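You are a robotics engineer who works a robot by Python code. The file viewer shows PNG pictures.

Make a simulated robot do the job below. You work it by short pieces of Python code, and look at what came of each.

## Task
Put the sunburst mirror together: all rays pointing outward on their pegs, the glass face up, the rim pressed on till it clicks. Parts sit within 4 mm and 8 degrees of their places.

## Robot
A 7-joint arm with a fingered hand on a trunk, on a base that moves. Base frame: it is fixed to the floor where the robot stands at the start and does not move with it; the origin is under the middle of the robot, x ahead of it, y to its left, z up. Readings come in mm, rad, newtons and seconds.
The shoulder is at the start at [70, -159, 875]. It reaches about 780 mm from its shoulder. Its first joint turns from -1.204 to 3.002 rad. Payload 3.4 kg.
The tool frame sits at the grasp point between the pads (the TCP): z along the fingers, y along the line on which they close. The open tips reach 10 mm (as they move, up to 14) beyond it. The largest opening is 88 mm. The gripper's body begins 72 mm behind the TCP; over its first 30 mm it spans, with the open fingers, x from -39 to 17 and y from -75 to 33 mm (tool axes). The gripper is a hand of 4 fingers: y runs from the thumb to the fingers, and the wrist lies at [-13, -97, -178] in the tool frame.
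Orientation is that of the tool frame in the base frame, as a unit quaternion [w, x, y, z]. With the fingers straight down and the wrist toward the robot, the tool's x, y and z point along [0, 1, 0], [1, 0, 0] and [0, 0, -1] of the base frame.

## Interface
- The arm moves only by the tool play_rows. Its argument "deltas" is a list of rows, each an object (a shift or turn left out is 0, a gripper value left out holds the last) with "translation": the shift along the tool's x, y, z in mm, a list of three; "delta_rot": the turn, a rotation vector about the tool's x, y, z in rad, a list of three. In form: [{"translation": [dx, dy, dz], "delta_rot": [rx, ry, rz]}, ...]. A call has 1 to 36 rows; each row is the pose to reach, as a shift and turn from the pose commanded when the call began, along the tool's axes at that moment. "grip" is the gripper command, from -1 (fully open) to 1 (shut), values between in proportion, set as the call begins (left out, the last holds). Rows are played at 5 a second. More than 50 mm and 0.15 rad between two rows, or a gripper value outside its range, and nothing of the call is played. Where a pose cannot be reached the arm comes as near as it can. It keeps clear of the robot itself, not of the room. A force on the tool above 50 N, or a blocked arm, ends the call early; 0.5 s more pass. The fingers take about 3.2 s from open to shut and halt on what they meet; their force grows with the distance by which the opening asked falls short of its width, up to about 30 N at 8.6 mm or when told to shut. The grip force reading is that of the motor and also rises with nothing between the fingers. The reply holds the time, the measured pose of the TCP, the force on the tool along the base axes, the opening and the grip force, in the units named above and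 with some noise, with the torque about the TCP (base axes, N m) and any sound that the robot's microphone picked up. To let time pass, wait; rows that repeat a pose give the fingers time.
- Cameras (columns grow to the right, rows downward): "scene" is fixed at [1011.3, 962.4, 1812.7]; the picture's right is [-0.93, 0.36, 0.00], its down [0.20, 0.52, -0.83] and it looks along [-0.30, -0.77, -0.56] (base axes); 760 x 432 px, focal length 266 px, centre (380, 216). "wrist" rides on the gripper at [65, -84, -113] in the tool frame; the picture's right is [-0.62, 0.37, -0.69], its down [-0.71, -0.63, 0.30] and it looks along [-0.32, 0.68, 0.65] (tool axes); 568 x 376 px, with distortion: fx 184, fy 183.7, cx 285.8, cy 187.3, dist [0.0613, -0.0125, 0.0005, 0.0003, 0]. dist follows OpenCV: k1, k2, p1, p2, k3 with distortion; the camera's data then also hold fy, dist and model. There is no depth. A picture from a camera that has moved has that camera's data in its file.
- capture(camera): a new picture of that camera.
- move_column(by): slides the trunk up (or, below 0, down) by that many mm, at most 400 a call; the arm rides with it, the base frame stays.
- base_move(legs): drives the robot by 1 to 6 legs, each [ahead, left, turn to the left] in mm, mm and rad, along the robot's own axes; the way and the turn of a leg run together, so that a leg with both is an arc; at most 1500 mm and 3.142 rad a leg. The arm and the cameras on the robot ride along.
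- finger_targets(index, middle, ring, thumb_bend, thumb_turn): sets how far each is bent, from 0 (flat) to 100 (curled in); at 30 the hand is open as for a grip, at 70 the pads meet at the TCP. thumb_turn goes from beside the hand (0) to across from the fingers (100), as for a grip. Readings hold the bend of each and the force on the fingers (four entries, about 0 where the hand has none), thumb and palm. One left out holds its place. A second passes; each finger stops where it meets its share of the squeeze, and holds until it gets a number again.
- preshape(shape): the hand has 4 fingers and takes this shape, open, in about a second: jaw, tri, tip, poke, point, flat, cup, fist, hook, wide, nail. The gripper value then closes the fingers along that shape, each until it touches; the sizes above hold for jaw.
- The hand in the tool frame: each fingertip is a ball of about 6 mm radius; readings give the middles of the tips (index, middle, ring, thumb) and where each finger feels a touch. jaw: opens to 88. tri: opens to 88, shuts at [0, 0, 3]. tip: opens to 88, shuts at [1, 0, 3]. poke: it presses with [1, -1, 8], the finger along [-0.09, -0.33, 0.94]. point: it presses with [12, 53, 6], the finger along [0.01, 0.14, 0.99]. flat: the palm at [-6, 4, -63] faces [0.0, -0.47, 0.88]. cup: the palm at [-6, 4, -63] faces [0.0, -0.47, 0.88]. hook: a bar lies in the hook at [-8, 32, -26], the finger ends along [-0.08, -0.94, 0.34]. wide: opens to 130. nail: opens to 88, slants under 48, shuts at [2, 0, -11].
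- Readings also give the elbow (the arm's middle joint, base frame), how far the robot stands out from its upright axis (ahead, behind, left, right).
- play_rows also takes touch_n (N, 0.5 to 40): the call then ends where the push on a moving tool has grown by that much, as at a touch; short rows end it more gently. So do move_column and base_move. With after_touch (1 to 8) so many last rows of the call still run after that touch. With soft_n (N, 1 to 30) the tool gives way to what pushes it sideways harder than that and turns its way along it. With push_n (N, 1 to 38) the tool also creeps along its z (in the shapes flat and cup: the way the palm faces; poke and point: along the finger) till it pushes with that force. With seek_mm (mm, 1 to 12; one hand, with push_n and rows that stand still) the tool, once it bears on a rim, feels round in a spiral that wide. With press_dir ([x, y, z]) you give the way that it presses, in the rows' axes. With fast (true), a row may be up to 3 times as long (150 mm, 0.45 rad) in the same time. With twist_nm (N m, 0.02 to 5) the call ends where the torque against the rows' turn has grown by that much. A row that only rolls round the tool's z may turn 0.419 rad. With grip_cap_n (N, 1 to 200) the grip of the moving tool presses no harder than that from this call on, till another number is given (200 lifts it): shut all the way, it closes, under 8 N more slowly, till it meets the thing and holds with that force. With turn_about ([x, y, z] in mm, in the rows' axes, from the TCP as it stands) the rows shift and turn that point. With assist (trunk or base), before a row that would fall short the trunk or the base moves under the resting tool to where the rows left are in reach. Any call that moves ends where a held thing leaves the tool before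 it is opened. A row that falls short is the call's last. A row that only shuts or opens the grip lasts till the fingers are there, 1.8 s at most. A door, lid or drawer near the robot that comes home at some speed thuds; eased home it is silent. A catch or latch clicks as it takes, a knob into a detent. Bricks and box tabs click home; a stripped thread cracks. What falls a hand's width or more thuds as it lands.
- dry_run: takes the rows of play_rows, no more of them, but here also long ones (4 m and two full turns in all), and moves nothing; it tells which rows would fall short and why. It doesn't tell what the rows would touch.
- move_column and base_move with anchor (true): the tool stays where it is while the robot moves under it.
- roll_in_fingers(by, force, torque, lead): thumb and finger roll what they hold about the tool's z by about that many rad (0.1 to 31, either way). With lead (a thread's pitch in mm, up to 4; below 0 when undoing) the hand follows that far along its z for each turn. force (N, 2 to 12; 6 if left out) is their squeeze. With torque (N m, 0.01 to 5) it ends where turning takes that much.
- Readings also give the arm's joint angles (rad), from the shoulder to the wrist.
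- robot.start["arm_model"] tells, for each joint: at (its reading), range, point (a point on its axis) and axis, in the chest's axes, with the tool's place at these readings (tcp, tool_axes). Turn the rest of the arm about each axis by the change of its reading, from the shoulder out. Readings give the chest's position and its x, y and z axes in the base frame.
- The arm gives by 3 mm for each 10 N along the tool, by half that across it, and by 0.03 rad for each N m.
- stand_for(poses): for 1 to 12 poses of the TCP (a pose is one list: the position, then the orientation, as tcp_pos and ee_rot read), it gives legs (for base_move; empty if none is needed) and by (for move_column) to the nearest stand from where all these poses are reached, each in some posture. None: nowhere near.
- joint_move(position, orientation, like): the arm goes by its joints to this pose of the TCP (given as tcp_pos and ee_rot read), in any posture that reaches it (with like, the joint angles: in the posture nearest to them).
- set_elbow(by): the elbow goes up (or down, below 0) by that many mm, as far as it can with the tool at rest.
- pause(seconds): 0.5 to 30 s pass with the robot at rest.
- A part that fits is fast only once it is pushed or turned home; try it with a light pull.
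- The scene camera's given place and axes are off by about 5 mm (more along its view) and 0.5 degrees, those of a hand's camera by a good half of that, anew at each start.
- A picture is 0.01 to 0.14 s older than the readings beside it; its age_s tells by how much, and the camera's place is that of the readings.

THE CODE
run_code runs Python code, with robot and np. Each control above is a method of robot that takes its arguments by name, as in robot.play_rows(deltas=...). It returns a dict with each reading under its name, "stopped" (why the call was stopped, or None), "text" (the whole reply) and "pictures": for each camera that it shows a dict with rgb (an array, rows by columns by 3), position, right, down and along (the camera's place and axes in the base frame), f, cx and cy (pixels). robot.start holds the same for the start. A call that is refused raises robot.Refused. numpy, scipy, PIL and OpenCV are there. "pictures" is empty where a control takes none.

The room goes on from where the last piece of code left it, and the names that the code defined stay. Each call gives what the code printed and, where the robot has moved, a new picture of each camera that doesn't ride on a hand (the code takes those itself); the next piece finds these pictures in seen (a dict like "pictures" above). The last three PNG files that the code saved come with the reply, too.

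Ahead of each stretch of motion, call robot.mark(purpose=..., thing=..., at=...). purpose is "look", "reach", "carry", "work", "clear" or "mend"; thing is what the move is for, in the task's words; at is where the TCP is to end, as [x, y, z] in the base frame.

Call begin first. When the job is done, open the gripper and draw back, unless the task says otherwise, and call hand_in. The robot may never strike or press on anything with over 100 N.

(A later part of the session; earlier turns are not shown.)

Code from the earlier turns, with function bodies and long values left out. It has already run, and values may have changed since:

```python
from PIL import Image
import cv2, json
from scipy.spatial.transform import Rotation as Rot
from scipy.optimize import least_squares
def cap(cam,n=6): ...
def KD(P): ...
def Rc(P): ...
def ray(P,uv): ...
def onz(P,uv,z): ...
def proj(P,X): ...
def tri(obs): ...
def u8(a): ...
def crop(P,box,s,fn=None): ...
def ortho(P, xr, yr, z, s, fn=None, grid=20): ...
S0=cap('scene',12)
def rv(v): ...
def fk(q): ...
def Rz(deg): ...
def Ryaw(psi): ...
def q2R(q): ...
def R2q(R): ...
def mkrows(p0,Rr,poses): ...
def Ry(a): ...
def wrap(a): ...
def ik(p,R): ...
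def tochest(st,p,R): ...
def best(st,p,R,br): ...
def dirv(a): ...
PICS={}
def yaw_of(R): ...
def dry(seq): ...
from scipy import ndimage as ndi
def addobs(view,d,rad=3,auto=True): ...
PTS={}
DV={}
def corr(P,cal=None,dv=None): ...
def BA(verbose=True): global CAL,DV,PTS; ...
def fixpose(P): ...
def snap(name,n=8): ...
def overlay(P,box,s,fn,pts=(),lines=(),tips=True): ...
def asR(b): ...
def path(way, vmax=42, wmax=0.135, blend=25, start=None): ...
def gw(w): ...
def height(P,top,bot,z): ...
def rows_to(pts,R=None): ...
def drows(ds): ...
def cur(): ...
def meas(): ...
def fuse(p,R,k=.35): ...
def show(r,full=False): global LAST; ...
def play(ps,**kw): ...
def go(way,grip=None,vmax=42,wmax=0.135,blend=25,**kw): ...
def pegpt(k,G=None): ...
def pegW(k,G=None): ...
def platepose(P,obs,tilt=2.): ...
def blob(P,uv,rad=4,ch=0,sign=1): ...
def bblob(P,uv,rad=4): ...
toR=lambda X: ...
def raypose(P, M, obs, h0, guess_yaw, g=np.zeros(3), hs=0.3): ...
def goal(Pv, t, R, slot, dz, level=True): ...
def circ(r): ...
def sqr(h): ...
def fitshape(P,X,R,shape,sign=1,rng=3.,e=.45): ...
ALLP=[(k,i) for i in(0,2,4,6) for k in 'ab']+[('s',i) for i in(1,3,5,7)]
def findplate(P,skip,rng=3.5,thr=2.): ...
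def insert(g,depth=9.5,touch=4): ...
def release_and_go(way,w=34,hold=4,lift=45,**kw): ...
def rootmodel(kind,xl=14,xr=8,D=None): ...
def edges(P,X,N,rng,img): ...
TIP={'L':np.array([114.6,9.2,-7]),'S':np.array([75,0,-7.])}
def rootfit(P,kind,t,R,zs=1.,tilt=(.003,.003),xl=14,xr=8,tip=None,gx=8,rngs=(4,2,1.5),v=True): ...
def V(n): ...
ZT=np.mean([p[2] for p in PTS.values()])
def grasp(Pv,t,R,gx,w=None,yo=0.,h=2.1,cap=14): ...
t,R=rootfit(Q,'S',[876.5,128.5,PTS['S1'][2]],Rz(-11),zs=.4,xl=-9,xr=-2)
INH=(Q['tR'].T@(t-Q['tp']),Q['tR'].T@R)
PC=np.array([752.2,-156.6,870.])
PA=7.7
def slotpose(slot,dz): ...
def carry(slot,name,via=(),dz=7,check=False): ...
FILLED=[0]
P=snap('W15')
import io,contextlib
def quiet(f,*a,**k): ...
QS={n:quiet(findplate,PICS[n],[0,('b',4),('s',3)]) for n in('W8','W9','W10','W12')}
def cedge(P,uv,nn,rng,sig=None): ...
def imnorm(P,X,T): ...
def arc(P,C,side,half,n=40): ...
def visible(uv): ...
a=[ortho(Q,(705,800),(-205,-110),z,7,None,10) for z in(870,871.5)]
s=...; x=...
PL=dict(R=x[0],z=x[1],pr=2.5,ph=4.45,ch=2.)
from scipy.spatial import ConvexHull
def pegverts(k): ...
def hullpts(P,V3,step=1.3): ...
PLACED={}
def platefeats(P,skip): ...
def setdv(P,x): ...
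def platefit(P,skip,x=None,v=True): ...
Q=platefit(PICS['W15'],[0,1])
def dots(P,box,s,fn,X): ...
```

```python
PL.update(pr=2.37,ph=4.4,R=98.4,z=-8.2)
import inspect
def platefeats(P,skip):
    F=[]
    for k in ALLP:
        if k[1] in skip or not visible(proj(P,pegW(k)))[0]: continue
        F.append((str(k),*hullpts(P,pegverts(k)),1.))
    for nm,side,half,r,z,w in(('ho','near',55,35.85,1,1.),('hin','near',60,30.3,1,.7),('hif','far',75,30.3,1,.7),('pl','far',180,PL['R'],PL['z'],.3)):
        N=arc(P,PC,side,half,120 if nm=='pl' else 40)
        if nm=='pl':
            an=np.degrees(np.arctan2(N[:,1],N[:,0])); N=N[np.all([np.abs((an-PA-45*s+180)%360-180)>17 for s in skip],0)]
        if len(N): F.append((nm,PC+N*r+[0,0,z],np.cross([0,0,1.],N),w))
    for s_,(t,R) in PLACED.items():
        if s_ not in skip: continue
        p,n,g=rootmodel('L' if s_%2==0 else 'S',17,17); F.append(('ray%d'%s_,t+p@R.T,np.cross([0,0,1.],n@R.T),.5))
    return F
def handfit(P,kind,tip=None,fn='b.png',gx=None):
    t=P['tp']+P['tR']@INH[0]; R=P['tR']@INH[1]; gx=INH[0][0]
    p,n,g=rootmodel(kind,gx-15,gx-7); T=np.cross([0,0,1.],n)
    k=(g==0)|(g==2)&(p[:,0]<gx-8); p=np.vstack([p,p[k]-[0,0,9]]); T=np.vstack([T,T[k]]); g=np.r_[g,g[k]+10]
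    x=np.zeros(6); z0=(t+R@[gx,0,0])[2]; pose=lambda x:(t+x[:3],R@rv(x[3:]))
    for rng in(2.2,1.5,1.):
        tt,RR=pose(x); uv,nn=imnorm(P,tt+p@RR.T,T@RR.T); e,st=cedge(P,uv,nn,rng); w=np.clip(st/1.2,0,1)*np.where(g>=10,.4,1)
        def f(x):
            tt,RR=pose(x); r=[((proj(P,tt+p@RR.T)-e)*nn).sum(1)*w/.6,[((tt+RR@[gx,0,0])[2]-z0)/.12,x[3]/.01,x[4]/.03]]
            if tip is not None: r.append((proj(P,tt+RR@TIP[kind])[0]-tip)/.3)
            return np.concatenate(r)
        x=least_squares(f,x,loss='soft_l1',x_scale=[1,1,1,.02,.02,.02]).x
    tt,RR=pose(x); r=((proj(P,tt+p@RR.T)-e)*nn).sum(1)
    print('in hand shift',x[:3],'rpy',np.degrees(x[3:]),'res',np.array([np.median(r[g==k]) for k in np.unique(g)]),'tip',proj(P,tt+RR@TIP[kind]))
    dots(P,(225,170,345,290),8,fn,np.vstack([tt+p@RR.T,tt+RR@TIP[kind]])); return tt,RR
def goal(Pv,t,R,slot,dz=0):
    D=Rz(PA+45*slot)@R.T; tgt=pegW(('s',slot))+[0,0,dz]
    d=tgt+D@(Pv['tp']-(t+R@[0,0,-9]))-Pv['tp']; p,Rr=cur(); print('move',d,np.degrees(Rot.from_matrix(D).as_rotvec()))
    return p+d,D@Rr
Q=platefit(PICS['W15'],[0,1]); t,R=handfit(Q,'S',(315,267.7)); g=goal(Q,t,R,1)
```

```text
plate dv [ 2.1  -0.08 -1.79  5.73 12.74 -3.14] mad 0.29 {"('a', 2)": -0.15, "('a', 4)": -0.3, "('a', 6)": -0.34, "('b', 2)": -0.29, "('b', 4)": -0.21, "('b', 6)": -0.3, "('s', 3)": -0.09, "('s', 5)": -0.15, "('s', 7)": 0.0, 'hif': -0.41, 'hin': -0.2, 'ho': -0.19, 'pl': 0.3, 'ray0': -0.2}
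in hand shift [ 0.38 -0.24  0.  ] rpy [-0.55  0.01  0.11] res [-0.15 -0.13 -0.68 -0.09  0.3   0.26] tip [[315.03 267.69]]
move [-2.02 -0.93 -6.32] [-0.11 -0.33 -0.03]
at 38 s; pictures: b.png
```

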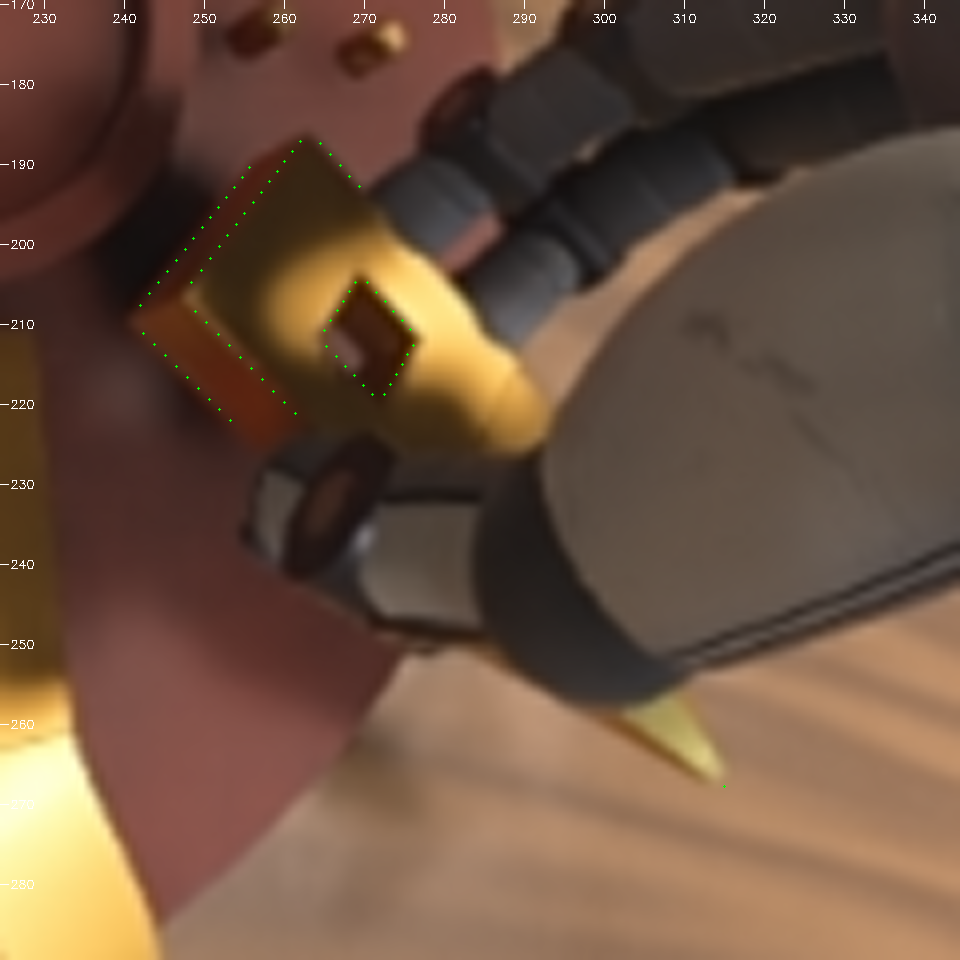

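```python
_pf=platefeats
def platefeats(P,skip): return [f for f in _pf(P,skip) if f[0]!='pl']
Q=platefit(PICS['W15'],[0,1]); t,R=handfit(Q,'S',(315,267.7)); g=goal(Q,t,R,1)
def insert(g,depth=9.5,touch=4):
    p,R=cur(); zs=[z for z in (3.5,2,0.5) if z<p[2]-g[0][2]-.3]+list(np.linspace(-1,-depth,5))
    return play([(g[0]+[0,0,z],g[1]) for z in zs],touch_n=touch)
NP=[15]
def nxt(): NP[0]+=1; n='W%d'%NP[0]; snap(n); print(n); return n
def seated(slot,kind):
    n=nxt(); Q=platefit(PICS[n],FILLED+[slot],v=False); t,R=handfit(Q,kind); print('ray minus peg',t-pegW(('s',slot)),'dir',np.degrees(np.arctan2(R[1,0],R[0,0]))-PA-45*slot)
    overlay(Q,(150,130,350,290),5,'a.png',pts=[pegW(k) for k in ALLP],tips=False); return t,R
insert(g); t,R=seated(1,'S')
```

```text
plate dv [ 2.33 -0.19 -1.91  6.65 14.36 -2.82] mad 0.28 {"('a', 2)": -0.16, "('a', 4)": -0.2, "('a', 6)": -0.39, "('b', 2)": -0.3, "('b', 4)": -0.1, "('b', 6)": -0.28, "('s', 3)": -0.1, "('s', 5)": -0.21, "('s', 7)": -0.08, 'hif': -0.41, 'hin': -0.19, 'ho': -0.11, 'ray0': -0.19}
in hand shift [ 0.38 -0.24  0.  ] rpy [-0.55  0.01  0.11] res [-0.15 -0.13 -0.68 -0.09  0.3   0.26] tip [[315.03 267.69]]
move [-2.04 -0.91 -6.35] [-0.17 -0.42 -0.05]
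{'t': 39.4, 'tcp_pos': [790.7, -108.2, 873.9], 'wrist_force': [0.0, -0.2, 2.7], 'ft_torque': [-0.02, -0.01, 0.0], 'width': 21.7, 'grasp_force': 14.1, 'finger forces': [6.4, 7.2, 0.1, 0.0, 14.7, 0.0], 'touch': [[6.0, 13.9, 2.8], [-6.0, 13.4, 3.5], None, [0.3, -13.1, 2.5]], 'joint angles': [1.688, 0.709, 0.932, 1.148, -0.812, -1.607, -2.487]}
est [ 791.04 -107.96  873.26] yaw 144.4 innov [-0.52 -0.38  0.99] [ 4.38 -1.13  2.54]
W16
in hand shift [ 0.23 -0.38  0.15] rpy [0.07 1.83 1.18] res [-0.15  0.06  0.03  0.17  0.39  0.34] tip [[313.32 265.96]]
ray minus peg [-0.89  0.01  0.01] dir 1.130100329915095
at 39 s; pictures: scene, b.png, a.png
```

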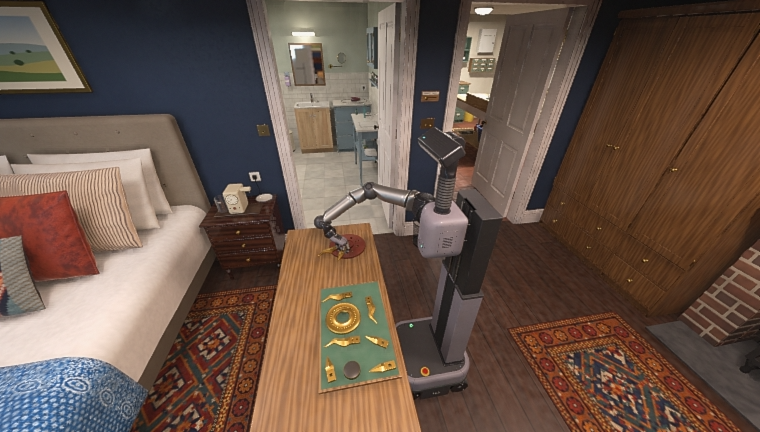

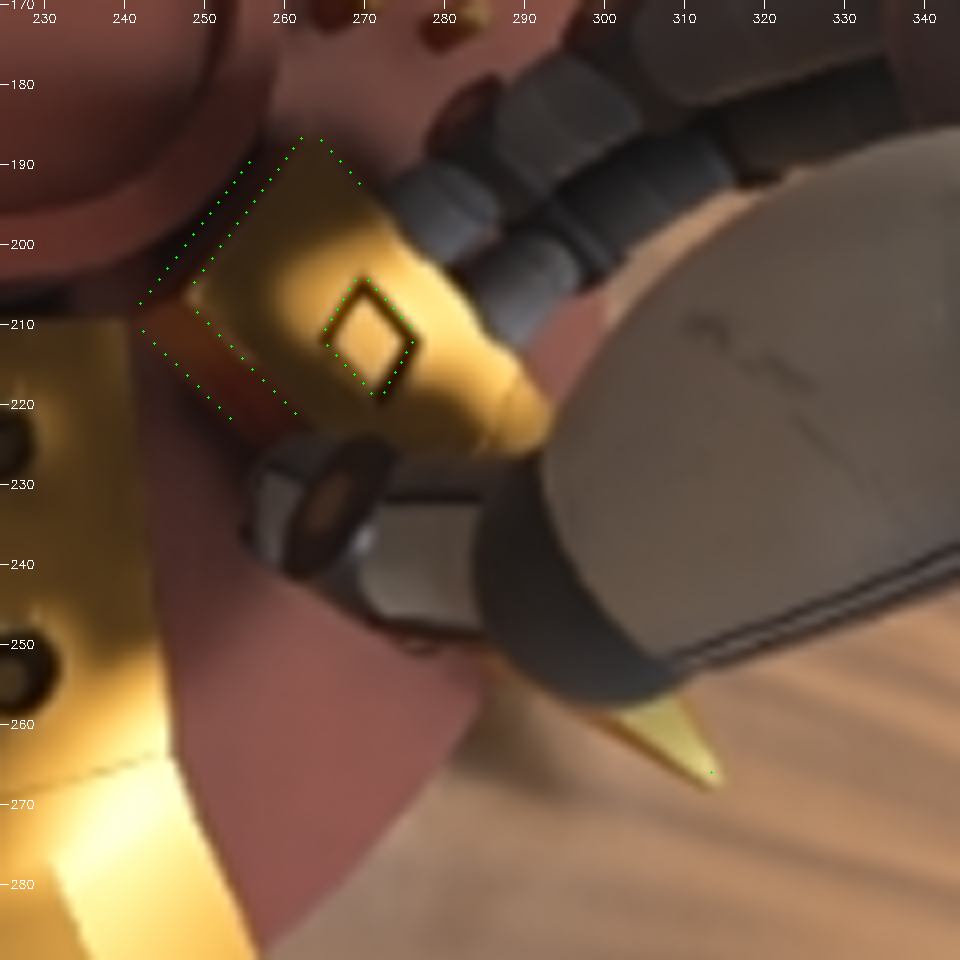

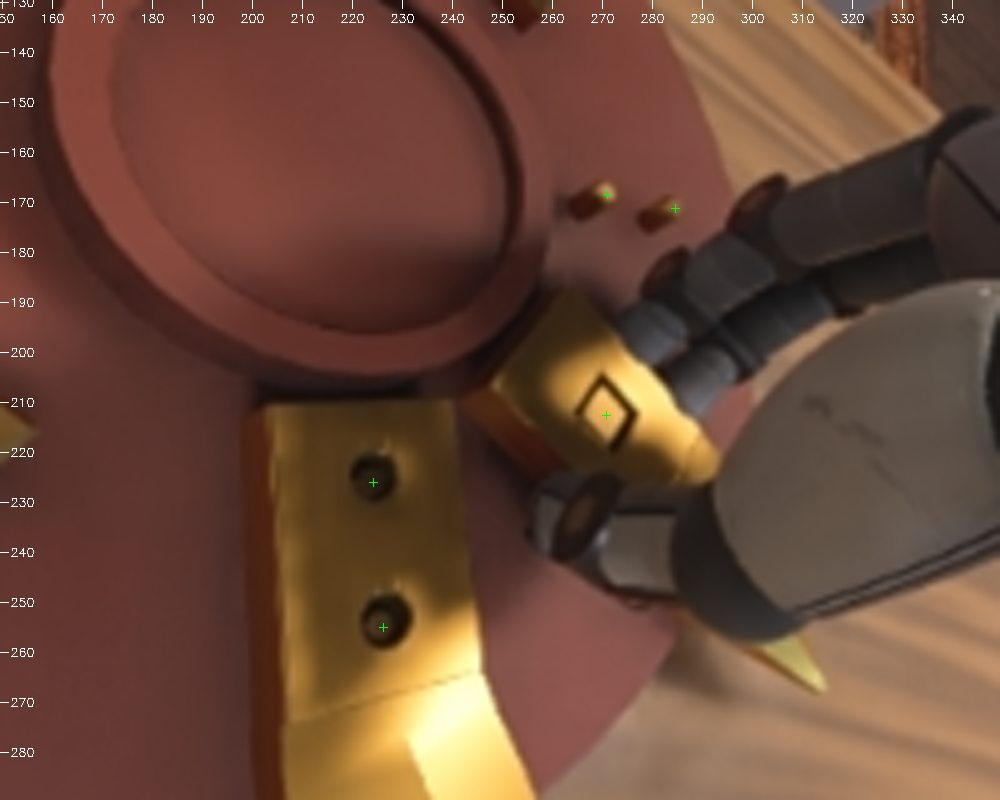

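```python
sav=dict(PLACED); PLACED.clear()
QQ={n:platefit(PICS[n],[0,1] if n!='W12' else [0]) for n in('W12','W15','W16')}
for k in 'ab':
    X,e=tri([(Q,blob(Q,proj(Q,pegW((k,0))+[0,0,1])[0],6)) for Q in QQ.values()]); print(k,X-pegW((k,0)),e)
PLACED.update(sav)
p,R=cur()
G2=PTS['L2b']; G3=PTS['L3b']
up=[(p+[0,0,45],R)]
dry(up+[([*G2[:2],920],81.5),([*G2[:2],872],81.5),([*G2[:2],920],81.5),([761,-224,920],7.7),([761,-224,872],7.7)])
dry(up+[([*G3[:2],920],172),([*G3[:2],872],172),([*G3[:2],920],172),([743,-89,920],187.7),([743,-89,872],187.7)])
dry(up+[([*G2[:2],920],81.5),([*G2[:2],872],81.5),([*G2[:2],920],81.5),([743,-89,920],187.7),([743,-89,872],187.7)])
```

```text
plate dv [-0.19 -0.35 -0.53  6.18  0.08 -5.87] mad 0.29 {"('a', 2)": -0.22, "('a', 4)": -0.5, "('a', 6)": -0.29, "('b', 2)": -0.18, "('b', 4)": -0.5, "('b', 6)": -0.02, "('s', 1)": -0.22, "('s', 3)": -0.17, "('s', 5)": -0.25, "('s', 7)": 0.15, 'hif': 0.11, 'hin': -0.09, 'ho': -0.19}
plate dv [ 2.54 -0.1  -2.16  5.82 16.3  -3.16] mad 0.29 {"('a', 2)": -0.15, "('a', 4)": -0.21, "('a', 6)": -0.39, "('b', 2)": -0.31, "('b', 4)": -0.1, "('b', 6)": -0.29, "('s', 3)": -0.1, "('s', 5)": -0.2, "('s', 7)": -0.09, 'hif': -0.41, 'hin': -0.15, 'ho': -0.1}
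plate dv [ 2.89  0.97 -2.54  3.22 18.85 -4.57] mad 0.25 {"('a', 2)": -0.12, "('a', 4)": -0.09, "('a', 6)": -0.47, "('b', 2)": -0.16, "('b', 4)": 0.12, "('b', 6)": -0.2, "('s', 3)": 0.09, "('s', 5)": -0.32, "('s', 7)": -0.08, 'hif': -0.41, 'hin': -0.05, 'ho': -0.1}
a [-0.44 -0.11  0.74] [array([-0.16,  0.23]), array([-0.04, -0.03]), array([ 0.41, -0.1 ])]
b [-0.66 -0.12  1.18] [array([-0.15,  0.25]), array([ 0.02, -0.04]), array([ 0.4 , -0.14])]
every row is in reach
every row is in reach
every row is in reach
at 39 s; pictures: scene
```

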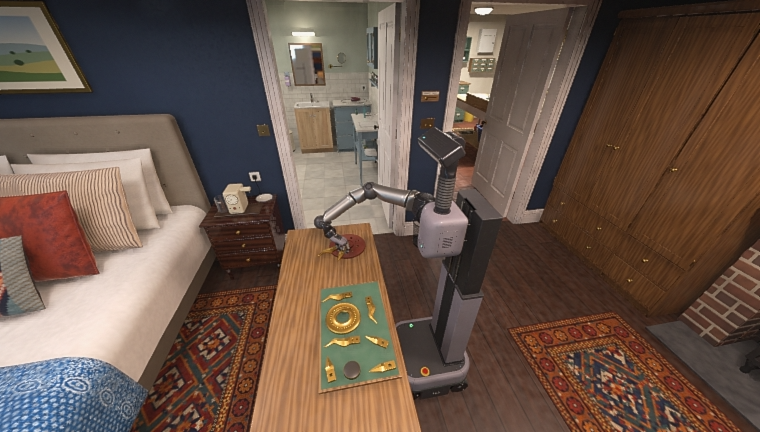

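```python
FILLED=[0,1]
def leave_to(name,G,psi,prev,via=(),w=34):
    p,R=cur()
    robot.mark(purpose='clear',thing=prev,at=(p+[0,0,22]).tolist())
    play([(p+[0,0,.7],R)]*4+[(p+[0,0,7],R),(p+[0,0,22],R)],grip=gw(w))
    n1=nxt()
    robot.mark(purpose='reach',thing=name,at=[G[0],G[1],872])
    go([(p+[0,0,50],R)]+list(via)+[([G[0],G[1],922],psi),([G[0],G[1],893],psi)],blend=22)
    return n1,nxt()
n1,n=leave_to('second long ray',PTS['L3b'],172.3,'first short ray')
Q=platefit(PICS[n1],FILLED,v=False); overlay(Q,(150,130,350,290),5,'b.png',pts=[pegW(k) for k in ALLP],tips=False)
overlay(corr(PICS[n]),(150,130,350,300),5,'a.png',pts=[PTS['L3a'],PTS['L3b']])
```

```text
{'t': 42.1, 'tcp_pos': [790.2, -108.4, 895.5], 'wrist_force': [0.8, -0.5, 0.0], 'ft_torque': [-0.05, 0.0, -0.01], 'width': 35.1, 'grasp_force': 0.2, 'finger forces': [0.0, 0.0, 0.0, 0.0, 0.0, 0.1], 'joint angles': [1.744, 0.731, 0.927, 1.189, -0.805, -1.637, -2.463]}
est [ 790.74 -108.11  895.34] yaw 144.5 innov [-0.84 -0.44  0.24] [ 2.63 -0.68  1.53]
W17
{'t': 45.1, 'tcp_pos': [767.4, 254.7, 889.5], 'wrist_force': [0.1, -0.9, -0.4], 'ft_torque': [-0.02, 0.02, -0.01], 'width': 35.1, 'grasp_force': 0.1, 'finger forces': [0.1, 0.0, 0.0, 0.1, 0.0, 0.0], 'joint angles': [1.663, -0.066, 1.11, 1.239, -0.731, -1.475, -2.124]}
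est [767.26 254.7  891.77] yaw 172.3 innov [ 0.21  3.94 -3.5 ] [-4.52 -3.95 -0.06]
W18
at 45 s; pictures: scene, b.png, a.png
```

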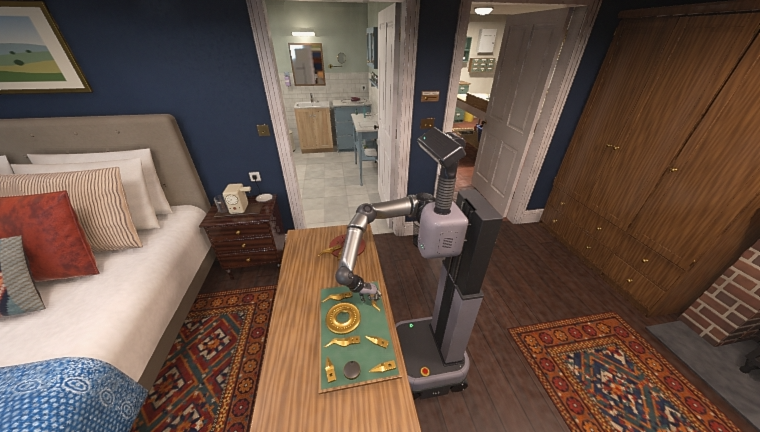

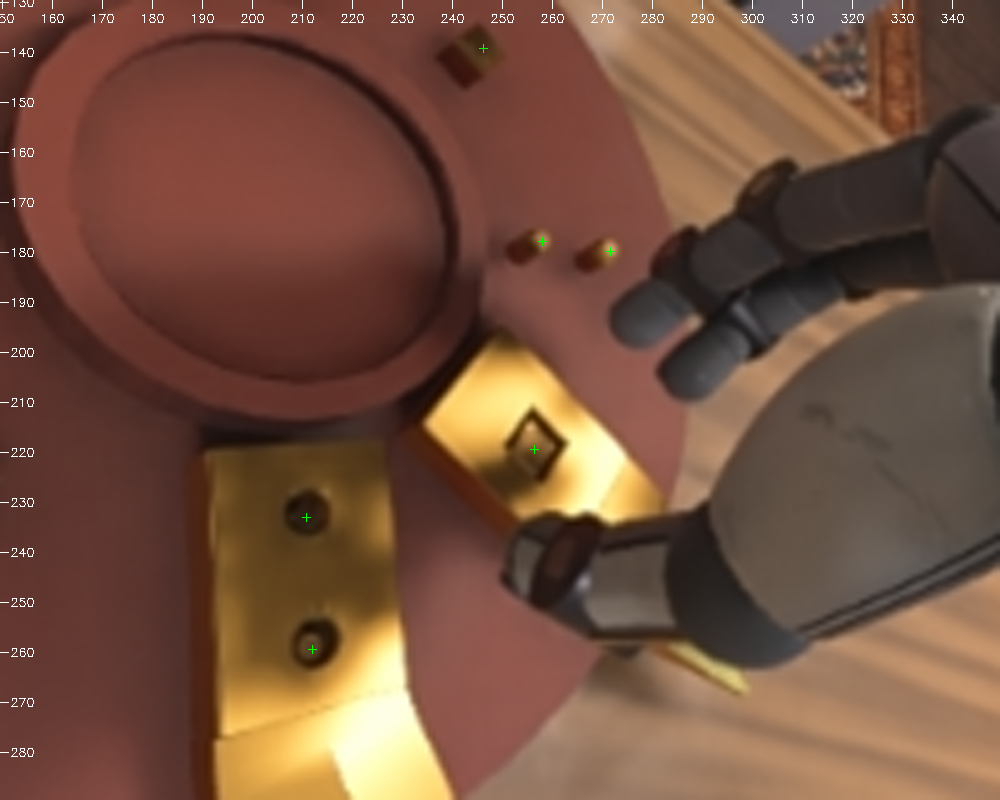

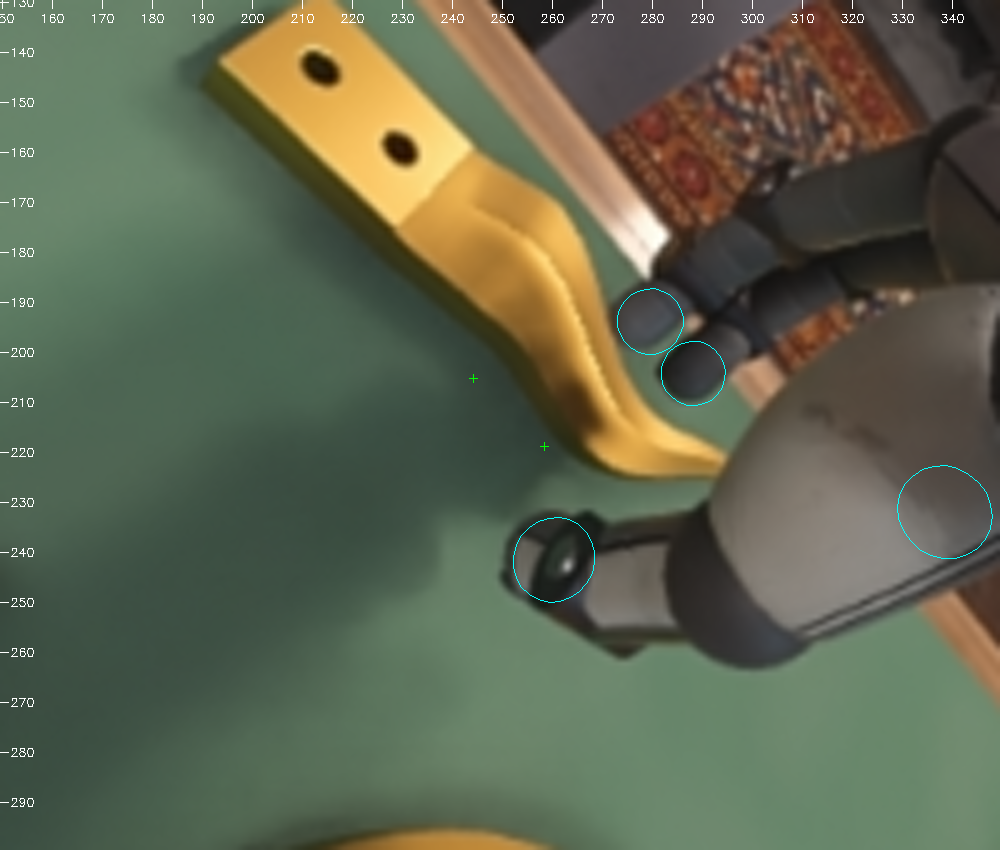

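```python
S=cap('scene',8); a=ortho(S,(600,1100),(-330,600),865,1.3,None,50); b=ortho(S0,(600,1100),(-330,600),865,1.3,None,50); Image.fromarray(np.vstack([a,b])).save('a.png')
P=corr(PICS[n]); ortho(P,(660,1000),(80,480),ZT,3,'b.png',20); print(onz(P,[(213.7,143.3),(229.7,159.2)],ZT))
crop(PICS['W14'],(0,0,568,376),2,'c.png'); print(proj(V('W14'),[PTS['L3a'],PTS['L3b']]))
```

```text
[[735.25 183.38 869.85]
 [737.12 201.09 869.85]]
[[217.35  49.58]
 [228.39  46.46]]
at 45 s; pictures: a.png, b.png, c.png
```

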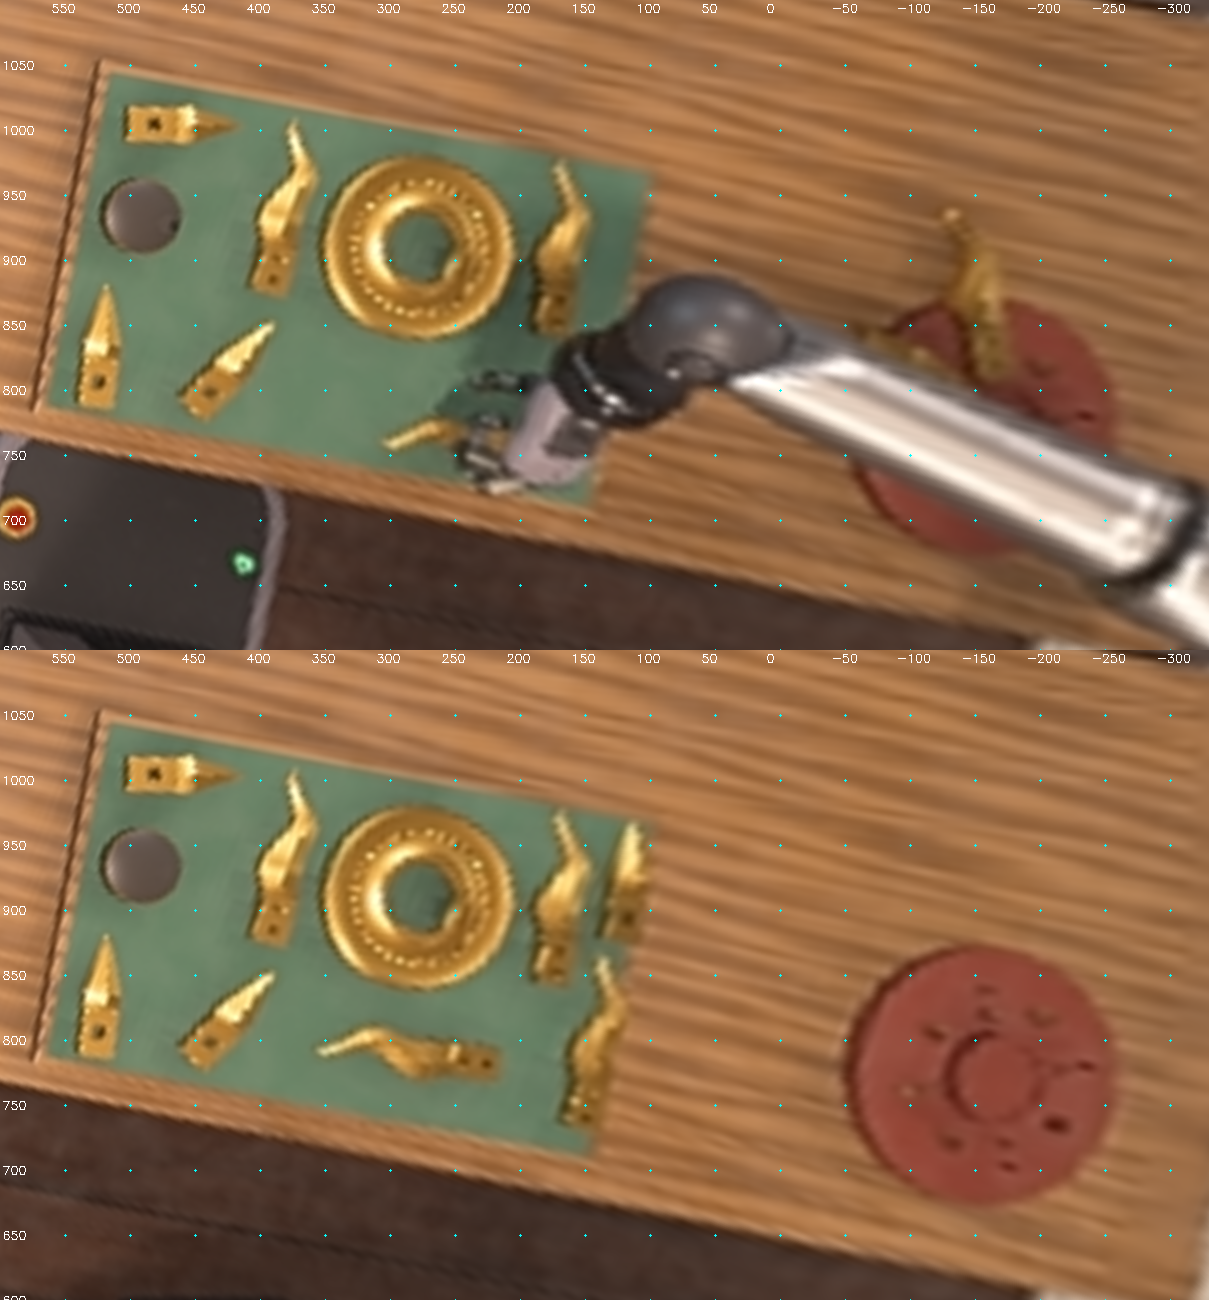

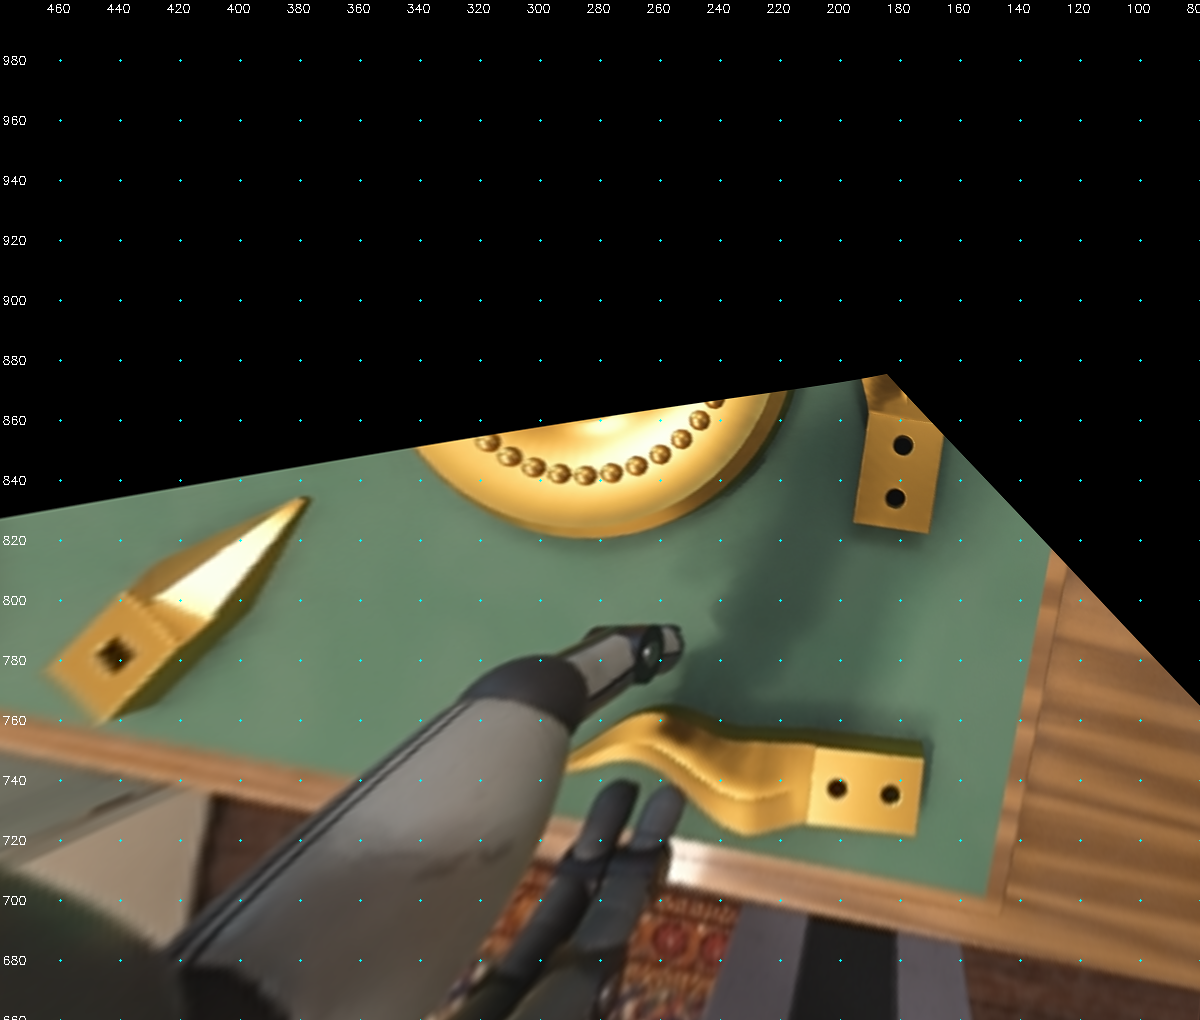

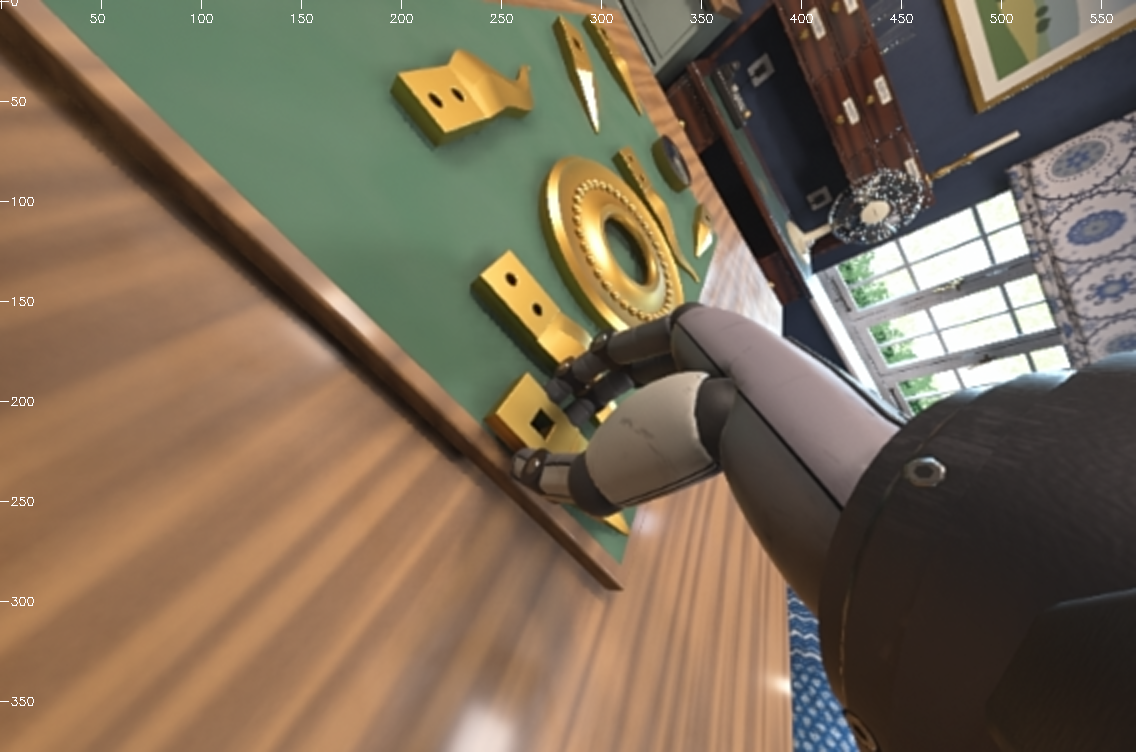

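```python
PLACED[1]=rootfit(platefit(PICS[n1],FILLED,v=False),'S',pegW(('s',1))+[0,0,1],Rz(PA+45),zs=.05)
addobs(n,{k:proj(P,PTS[k])[0] for k in('L2a','L2b')},12); BA(False); print(DV[n])
Q=V(n); t,R=rootfit(Q,'L',onz(Q,[(213.7,143.3),(229.7,159.2)],ZT).mean(0),Rz(84),zs=.3)
G=t+R@[9,0,0]; psi=np.degrees(np.arctan2(R[1,0],R[0,0]))+90; p,_=cur()
robot.mark(purpose='reach',thing='second long ray',at=[G[0],G[1],872])
go([([*((p+G)/2)[:2],900],psi),([G[0],G[1],891],psi)],vmax=25)
n=nxt(); Q=corr(PICS[n]); t,R=rootfit(Q,'L',t,R,zs=1.5); overlay(Q,(190,150,350,300),6,'a.png',pts=[t+R@[9,0,0],t-R@[9,0,0]])
```

```text
root [ 787.38 -109.6   871.  ] dir 53.07 roll,pitch [ 0.01 -0.03] edge res [ 0.03  0.   -0.02  0.25] in tool [ 3.55  1.29 23.09]
cal [ 1.33  2.86  0.15 -2.06 -1.89  1.53] sd [2.19 1.18 2.08 2.38 2.26 2.22] rms px 0.045219819349483804
[ 0.06 -0.28 -0.38 -0.16 -0.04  0.05]
root [736.02 191.73 868.95] dir 83.66 roll,pitch [-0.03 -0.07] edge res [ 0.15  0.09 -0.05  0.1   0.13] in tool [66.25 22.79 20.36]
{'t': 46.8, 'tcp_pos': [738.8, 198.8, 891.2], 'wrist_force': [0.6, 0.2, 0.3], 'ft_torque': [0.0, 0.03, -0.02], 'width': 35.1, 'grasp_force': 0.0, 'finger forces': [0.1, 0.1, 0.1, 0.0, 0.1, 0.0], 'joint angles': [1.731, 0.134, 1.066, 1.525, -0.757, -1.4, -2.129]}
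est [737.64 200.02 891.07] yaw 173.6 innov [ 1.79 -1.87  0.2 ] [ 0.16  2.82 -2.48]
W19
root [736.22 190.23 870.14] dir 84.01 roll,pitch [ 0.07 -0.01] edge res [ 0.04 -0.22 -0.06  0.2   0.1 ] in tool [ 8.79  1.54 21.07]
at 47 s; pictures: scene, a.png
```

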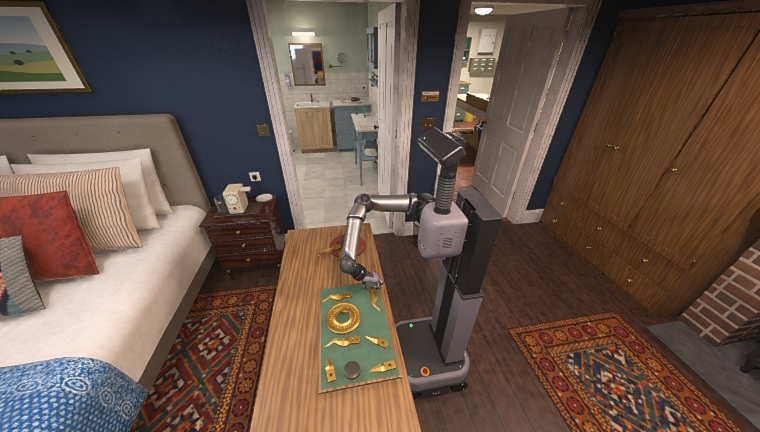

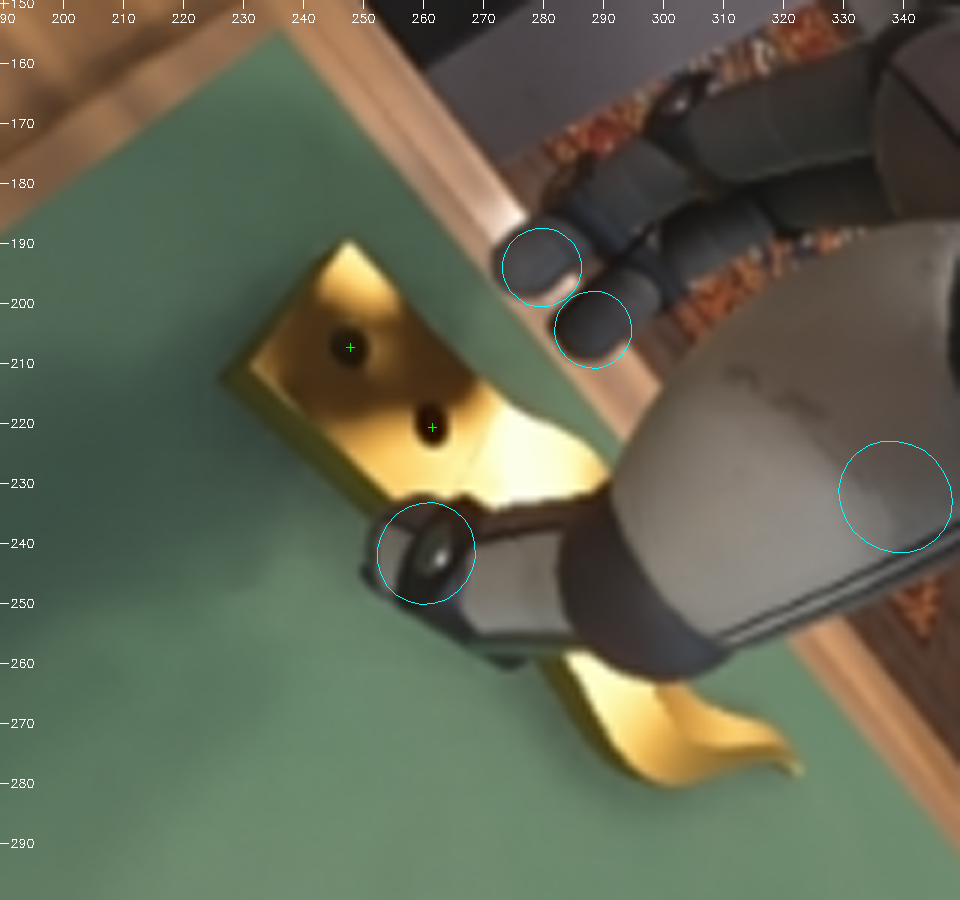

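```python
ok=grasp(Q,t,R,9.5,yo=1.,h=2.2); print(ok)
def tipmid(P):
    f=np.array(P['last']['fingertips']); return ((f[0,1]+f[1,1])/2+f[3,1])/2
print([(k,tipmid(PICS[k])) for k in('W7','W8','W9','W14','W15')])
def inhand(kind,gx):
    global INH
    n=nxt(); Q=corr(PICS[n]); th=yaw_of(Q['tR'])-90
    t,R=rootfit(Q,kind,Q['tp']+Q['tR']@[gx,tipmid(Q)+1.3,2.3],Rz(th),zs=.3,xl=gx-15,xr=gx-7); print('tipmid',tipmid(Q))
    INH=(Q['tR'].T@(t-Q['tp']),Q['tR'].T@R); handfit(Q,kind,fn='c.png')
inhand('L',9.5); carry(2,'',check=True)
```

```text
move [ -0.6    0.78 -18.86]
{'t': 48.4, 'tcp_pos': [736.9, 198.8, 873.4], 'wrist_force': [0.3, -0.5, -0.6], 'ft_torque': [0.03, 0.02, -0.01], 'width': 35.1, 'grasp_force': 0.1, 'finger forces': [0.1, 0.0, 0.0, 0.0, 0.1, 0.1], 'joint angles': [1.702, 0.119, 1.04, 1.511, -0.784, -1.37, -2.145]}
est [736.99 200.09 872.63] yaw 174.1 innov [-0.14 -1.99  1.19] [-0.88 -3.59  0.08]
{'t': 50.0, 'tcp_pos': [736.7, 198.7, 873.4], 'wrist_force': [-0.8, -0.2, -0.2], 'mean force': [0.0, -0.2, 0.2], 'ft_torque': [0.04, 0.0, -0.01], 'width': 21.0, 'grasp_force': 14.2, 'finger forces': [6.6, 5.8, 0.1, 0.0, 12.3, 0.0], 'touch': [[6.8, 13.0, 2.9], [-8.6, 13.2, 3.5], None, [-0.3, -12.7, 2.4]], 'joint angles': [1.702, 0.119, 1.04, 1.511, -0.784, -1.37, -2.145]}
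est [736.89 199.61 872.9 ] yaw 174.0 innov [-0.29 -1.39  0.77] [-0.52 -2.16 -1.44]
True
[('W7', np.float64(-1.1999999999999993)), ('W8', np.float64(-1.1249999999999991)), ('W9', np.float64(-1.1249999999999991)), ('W14', np.float64(0.875)), ('W15', np.float64(0.9000000000000004))]
W20
root [734.72 190.66 870.9 ] dir 84.45 roll,pitch [-0.05 -0.04] edge res [-0.23  0.02  0.07 -0.03  0.07] in tool [8.2  1.14 2.5 ]
tipmid -0.27500000000000036
in hand shift [-0.   -0.08  0.01] rpy [-0.19  0.16  0.01] res [-0.1   0.   -0.01  0.01  0.05  0.05 -0.11] tip [[337.4  277.01]]
every row is in reach
at 50 s; pictures: scene, c.png
```

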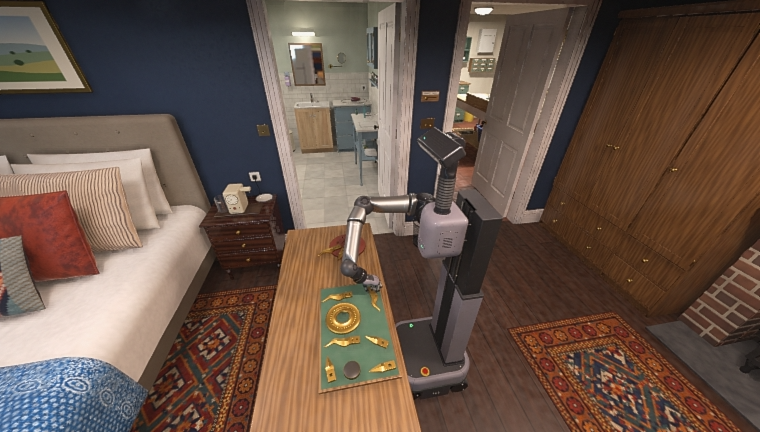

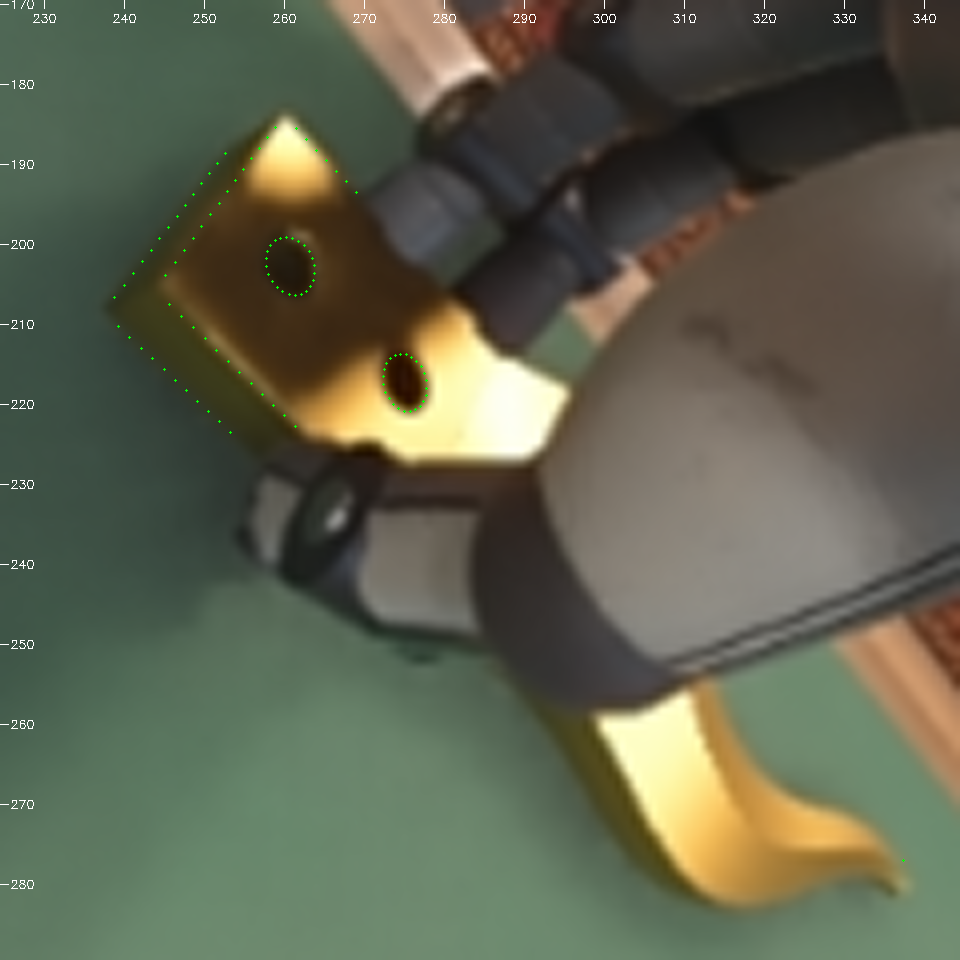

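```python
print(R.T@(onz(Q,(323.3,278.5),t[2]-8)-t))
for nn_,uv in(('W5',(316.5,280.5)),('W6',(336.2,278.2))):
    print(Rz(-12.5).T@(onz(V(nn_),uv,PTS['L1a'][2]-8)-(PTS['L1a']+PTS['L1b'])/2))
TIP['L']=np.array([116,8.3,-8.])
def sethand(Q,t,R):
    global INH
    INH=(Q['tR'].T@(t-Q['tp']),Q['tR'].T@R)
Q=corr(PICS['W20']); t,R=handfit(Q,'L',(338,280.2)); 
carry(2,'second long ray',dz=8)
n=nxt(); Q=platefit(PICS[n],FILLED+[2]); dots(Q,(60,70,300,280),4,'a.png',Q['X']); t,R=handfit(Q,'L')
```

```text
[117.02   7.73  -8.15]
[115.34   9.07  -7.87]
[115.8    9.1   -7.87]
in hand shift [-0.03 -0.05 -0.08] rpy [-0.24 -0.47 -0.77] res [-0.09  0.01  0.04  0.01  0.1   0.11 -0.01] tip [[338.01 280.15]]
{'t': 53.1, 'tcp_pos': [743.8, -90.8, 887.7], 'wrist_force': [0.7, 0.1, 0.4], 'ft_torque': [-0.02, 0.02, 0.0], 'width': 21.8, 'grasp_force': 14.0, 'finger forces': [7.5, 5.5, 0.0, 0.1, 13.0, 0.0], 'touch': [[7.1, 13.1, 2.9], [-8.2, 12.4, 2.8], None, [0.2, -13.5, 2.2]], 'joint angles': [1.841, 0.735, 0.857, 1.574, -1.122, -1.658, -2.813]}
est [744.17 -90.18 888.87] yaw -172.8 innov [-0.58 -0.95 -1.8 ] [-0.31 -0.65 -0.74]
W21
plate dv [ 4.24  1.22 -1.57 -0.13 13.58 -6.27] mad 0.30 {"('a', 4)": -0.01, "('a', 6)": -0.51, "('b', 4)": 0.01, "('b', 6)": -0.48, "('s', 3)": -0.22, "('s', 5)": -0.08, "('s', 7)": -0.36, 'hif': -0.48, 'hin': -0.2, 'ho': -0.1, 'ray0': -0.09, 'ray1': -0.0}
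in hand shift [0.1  0.71 0.03] rpy [-0.33  0.07 -0.55] res [ 0.3   0.11 -0.15  0.1  -0.09  0.4   0.2 ] tip [[337.54 280.26]]
at 53 s; pictures: scene, a.png, b.png
```

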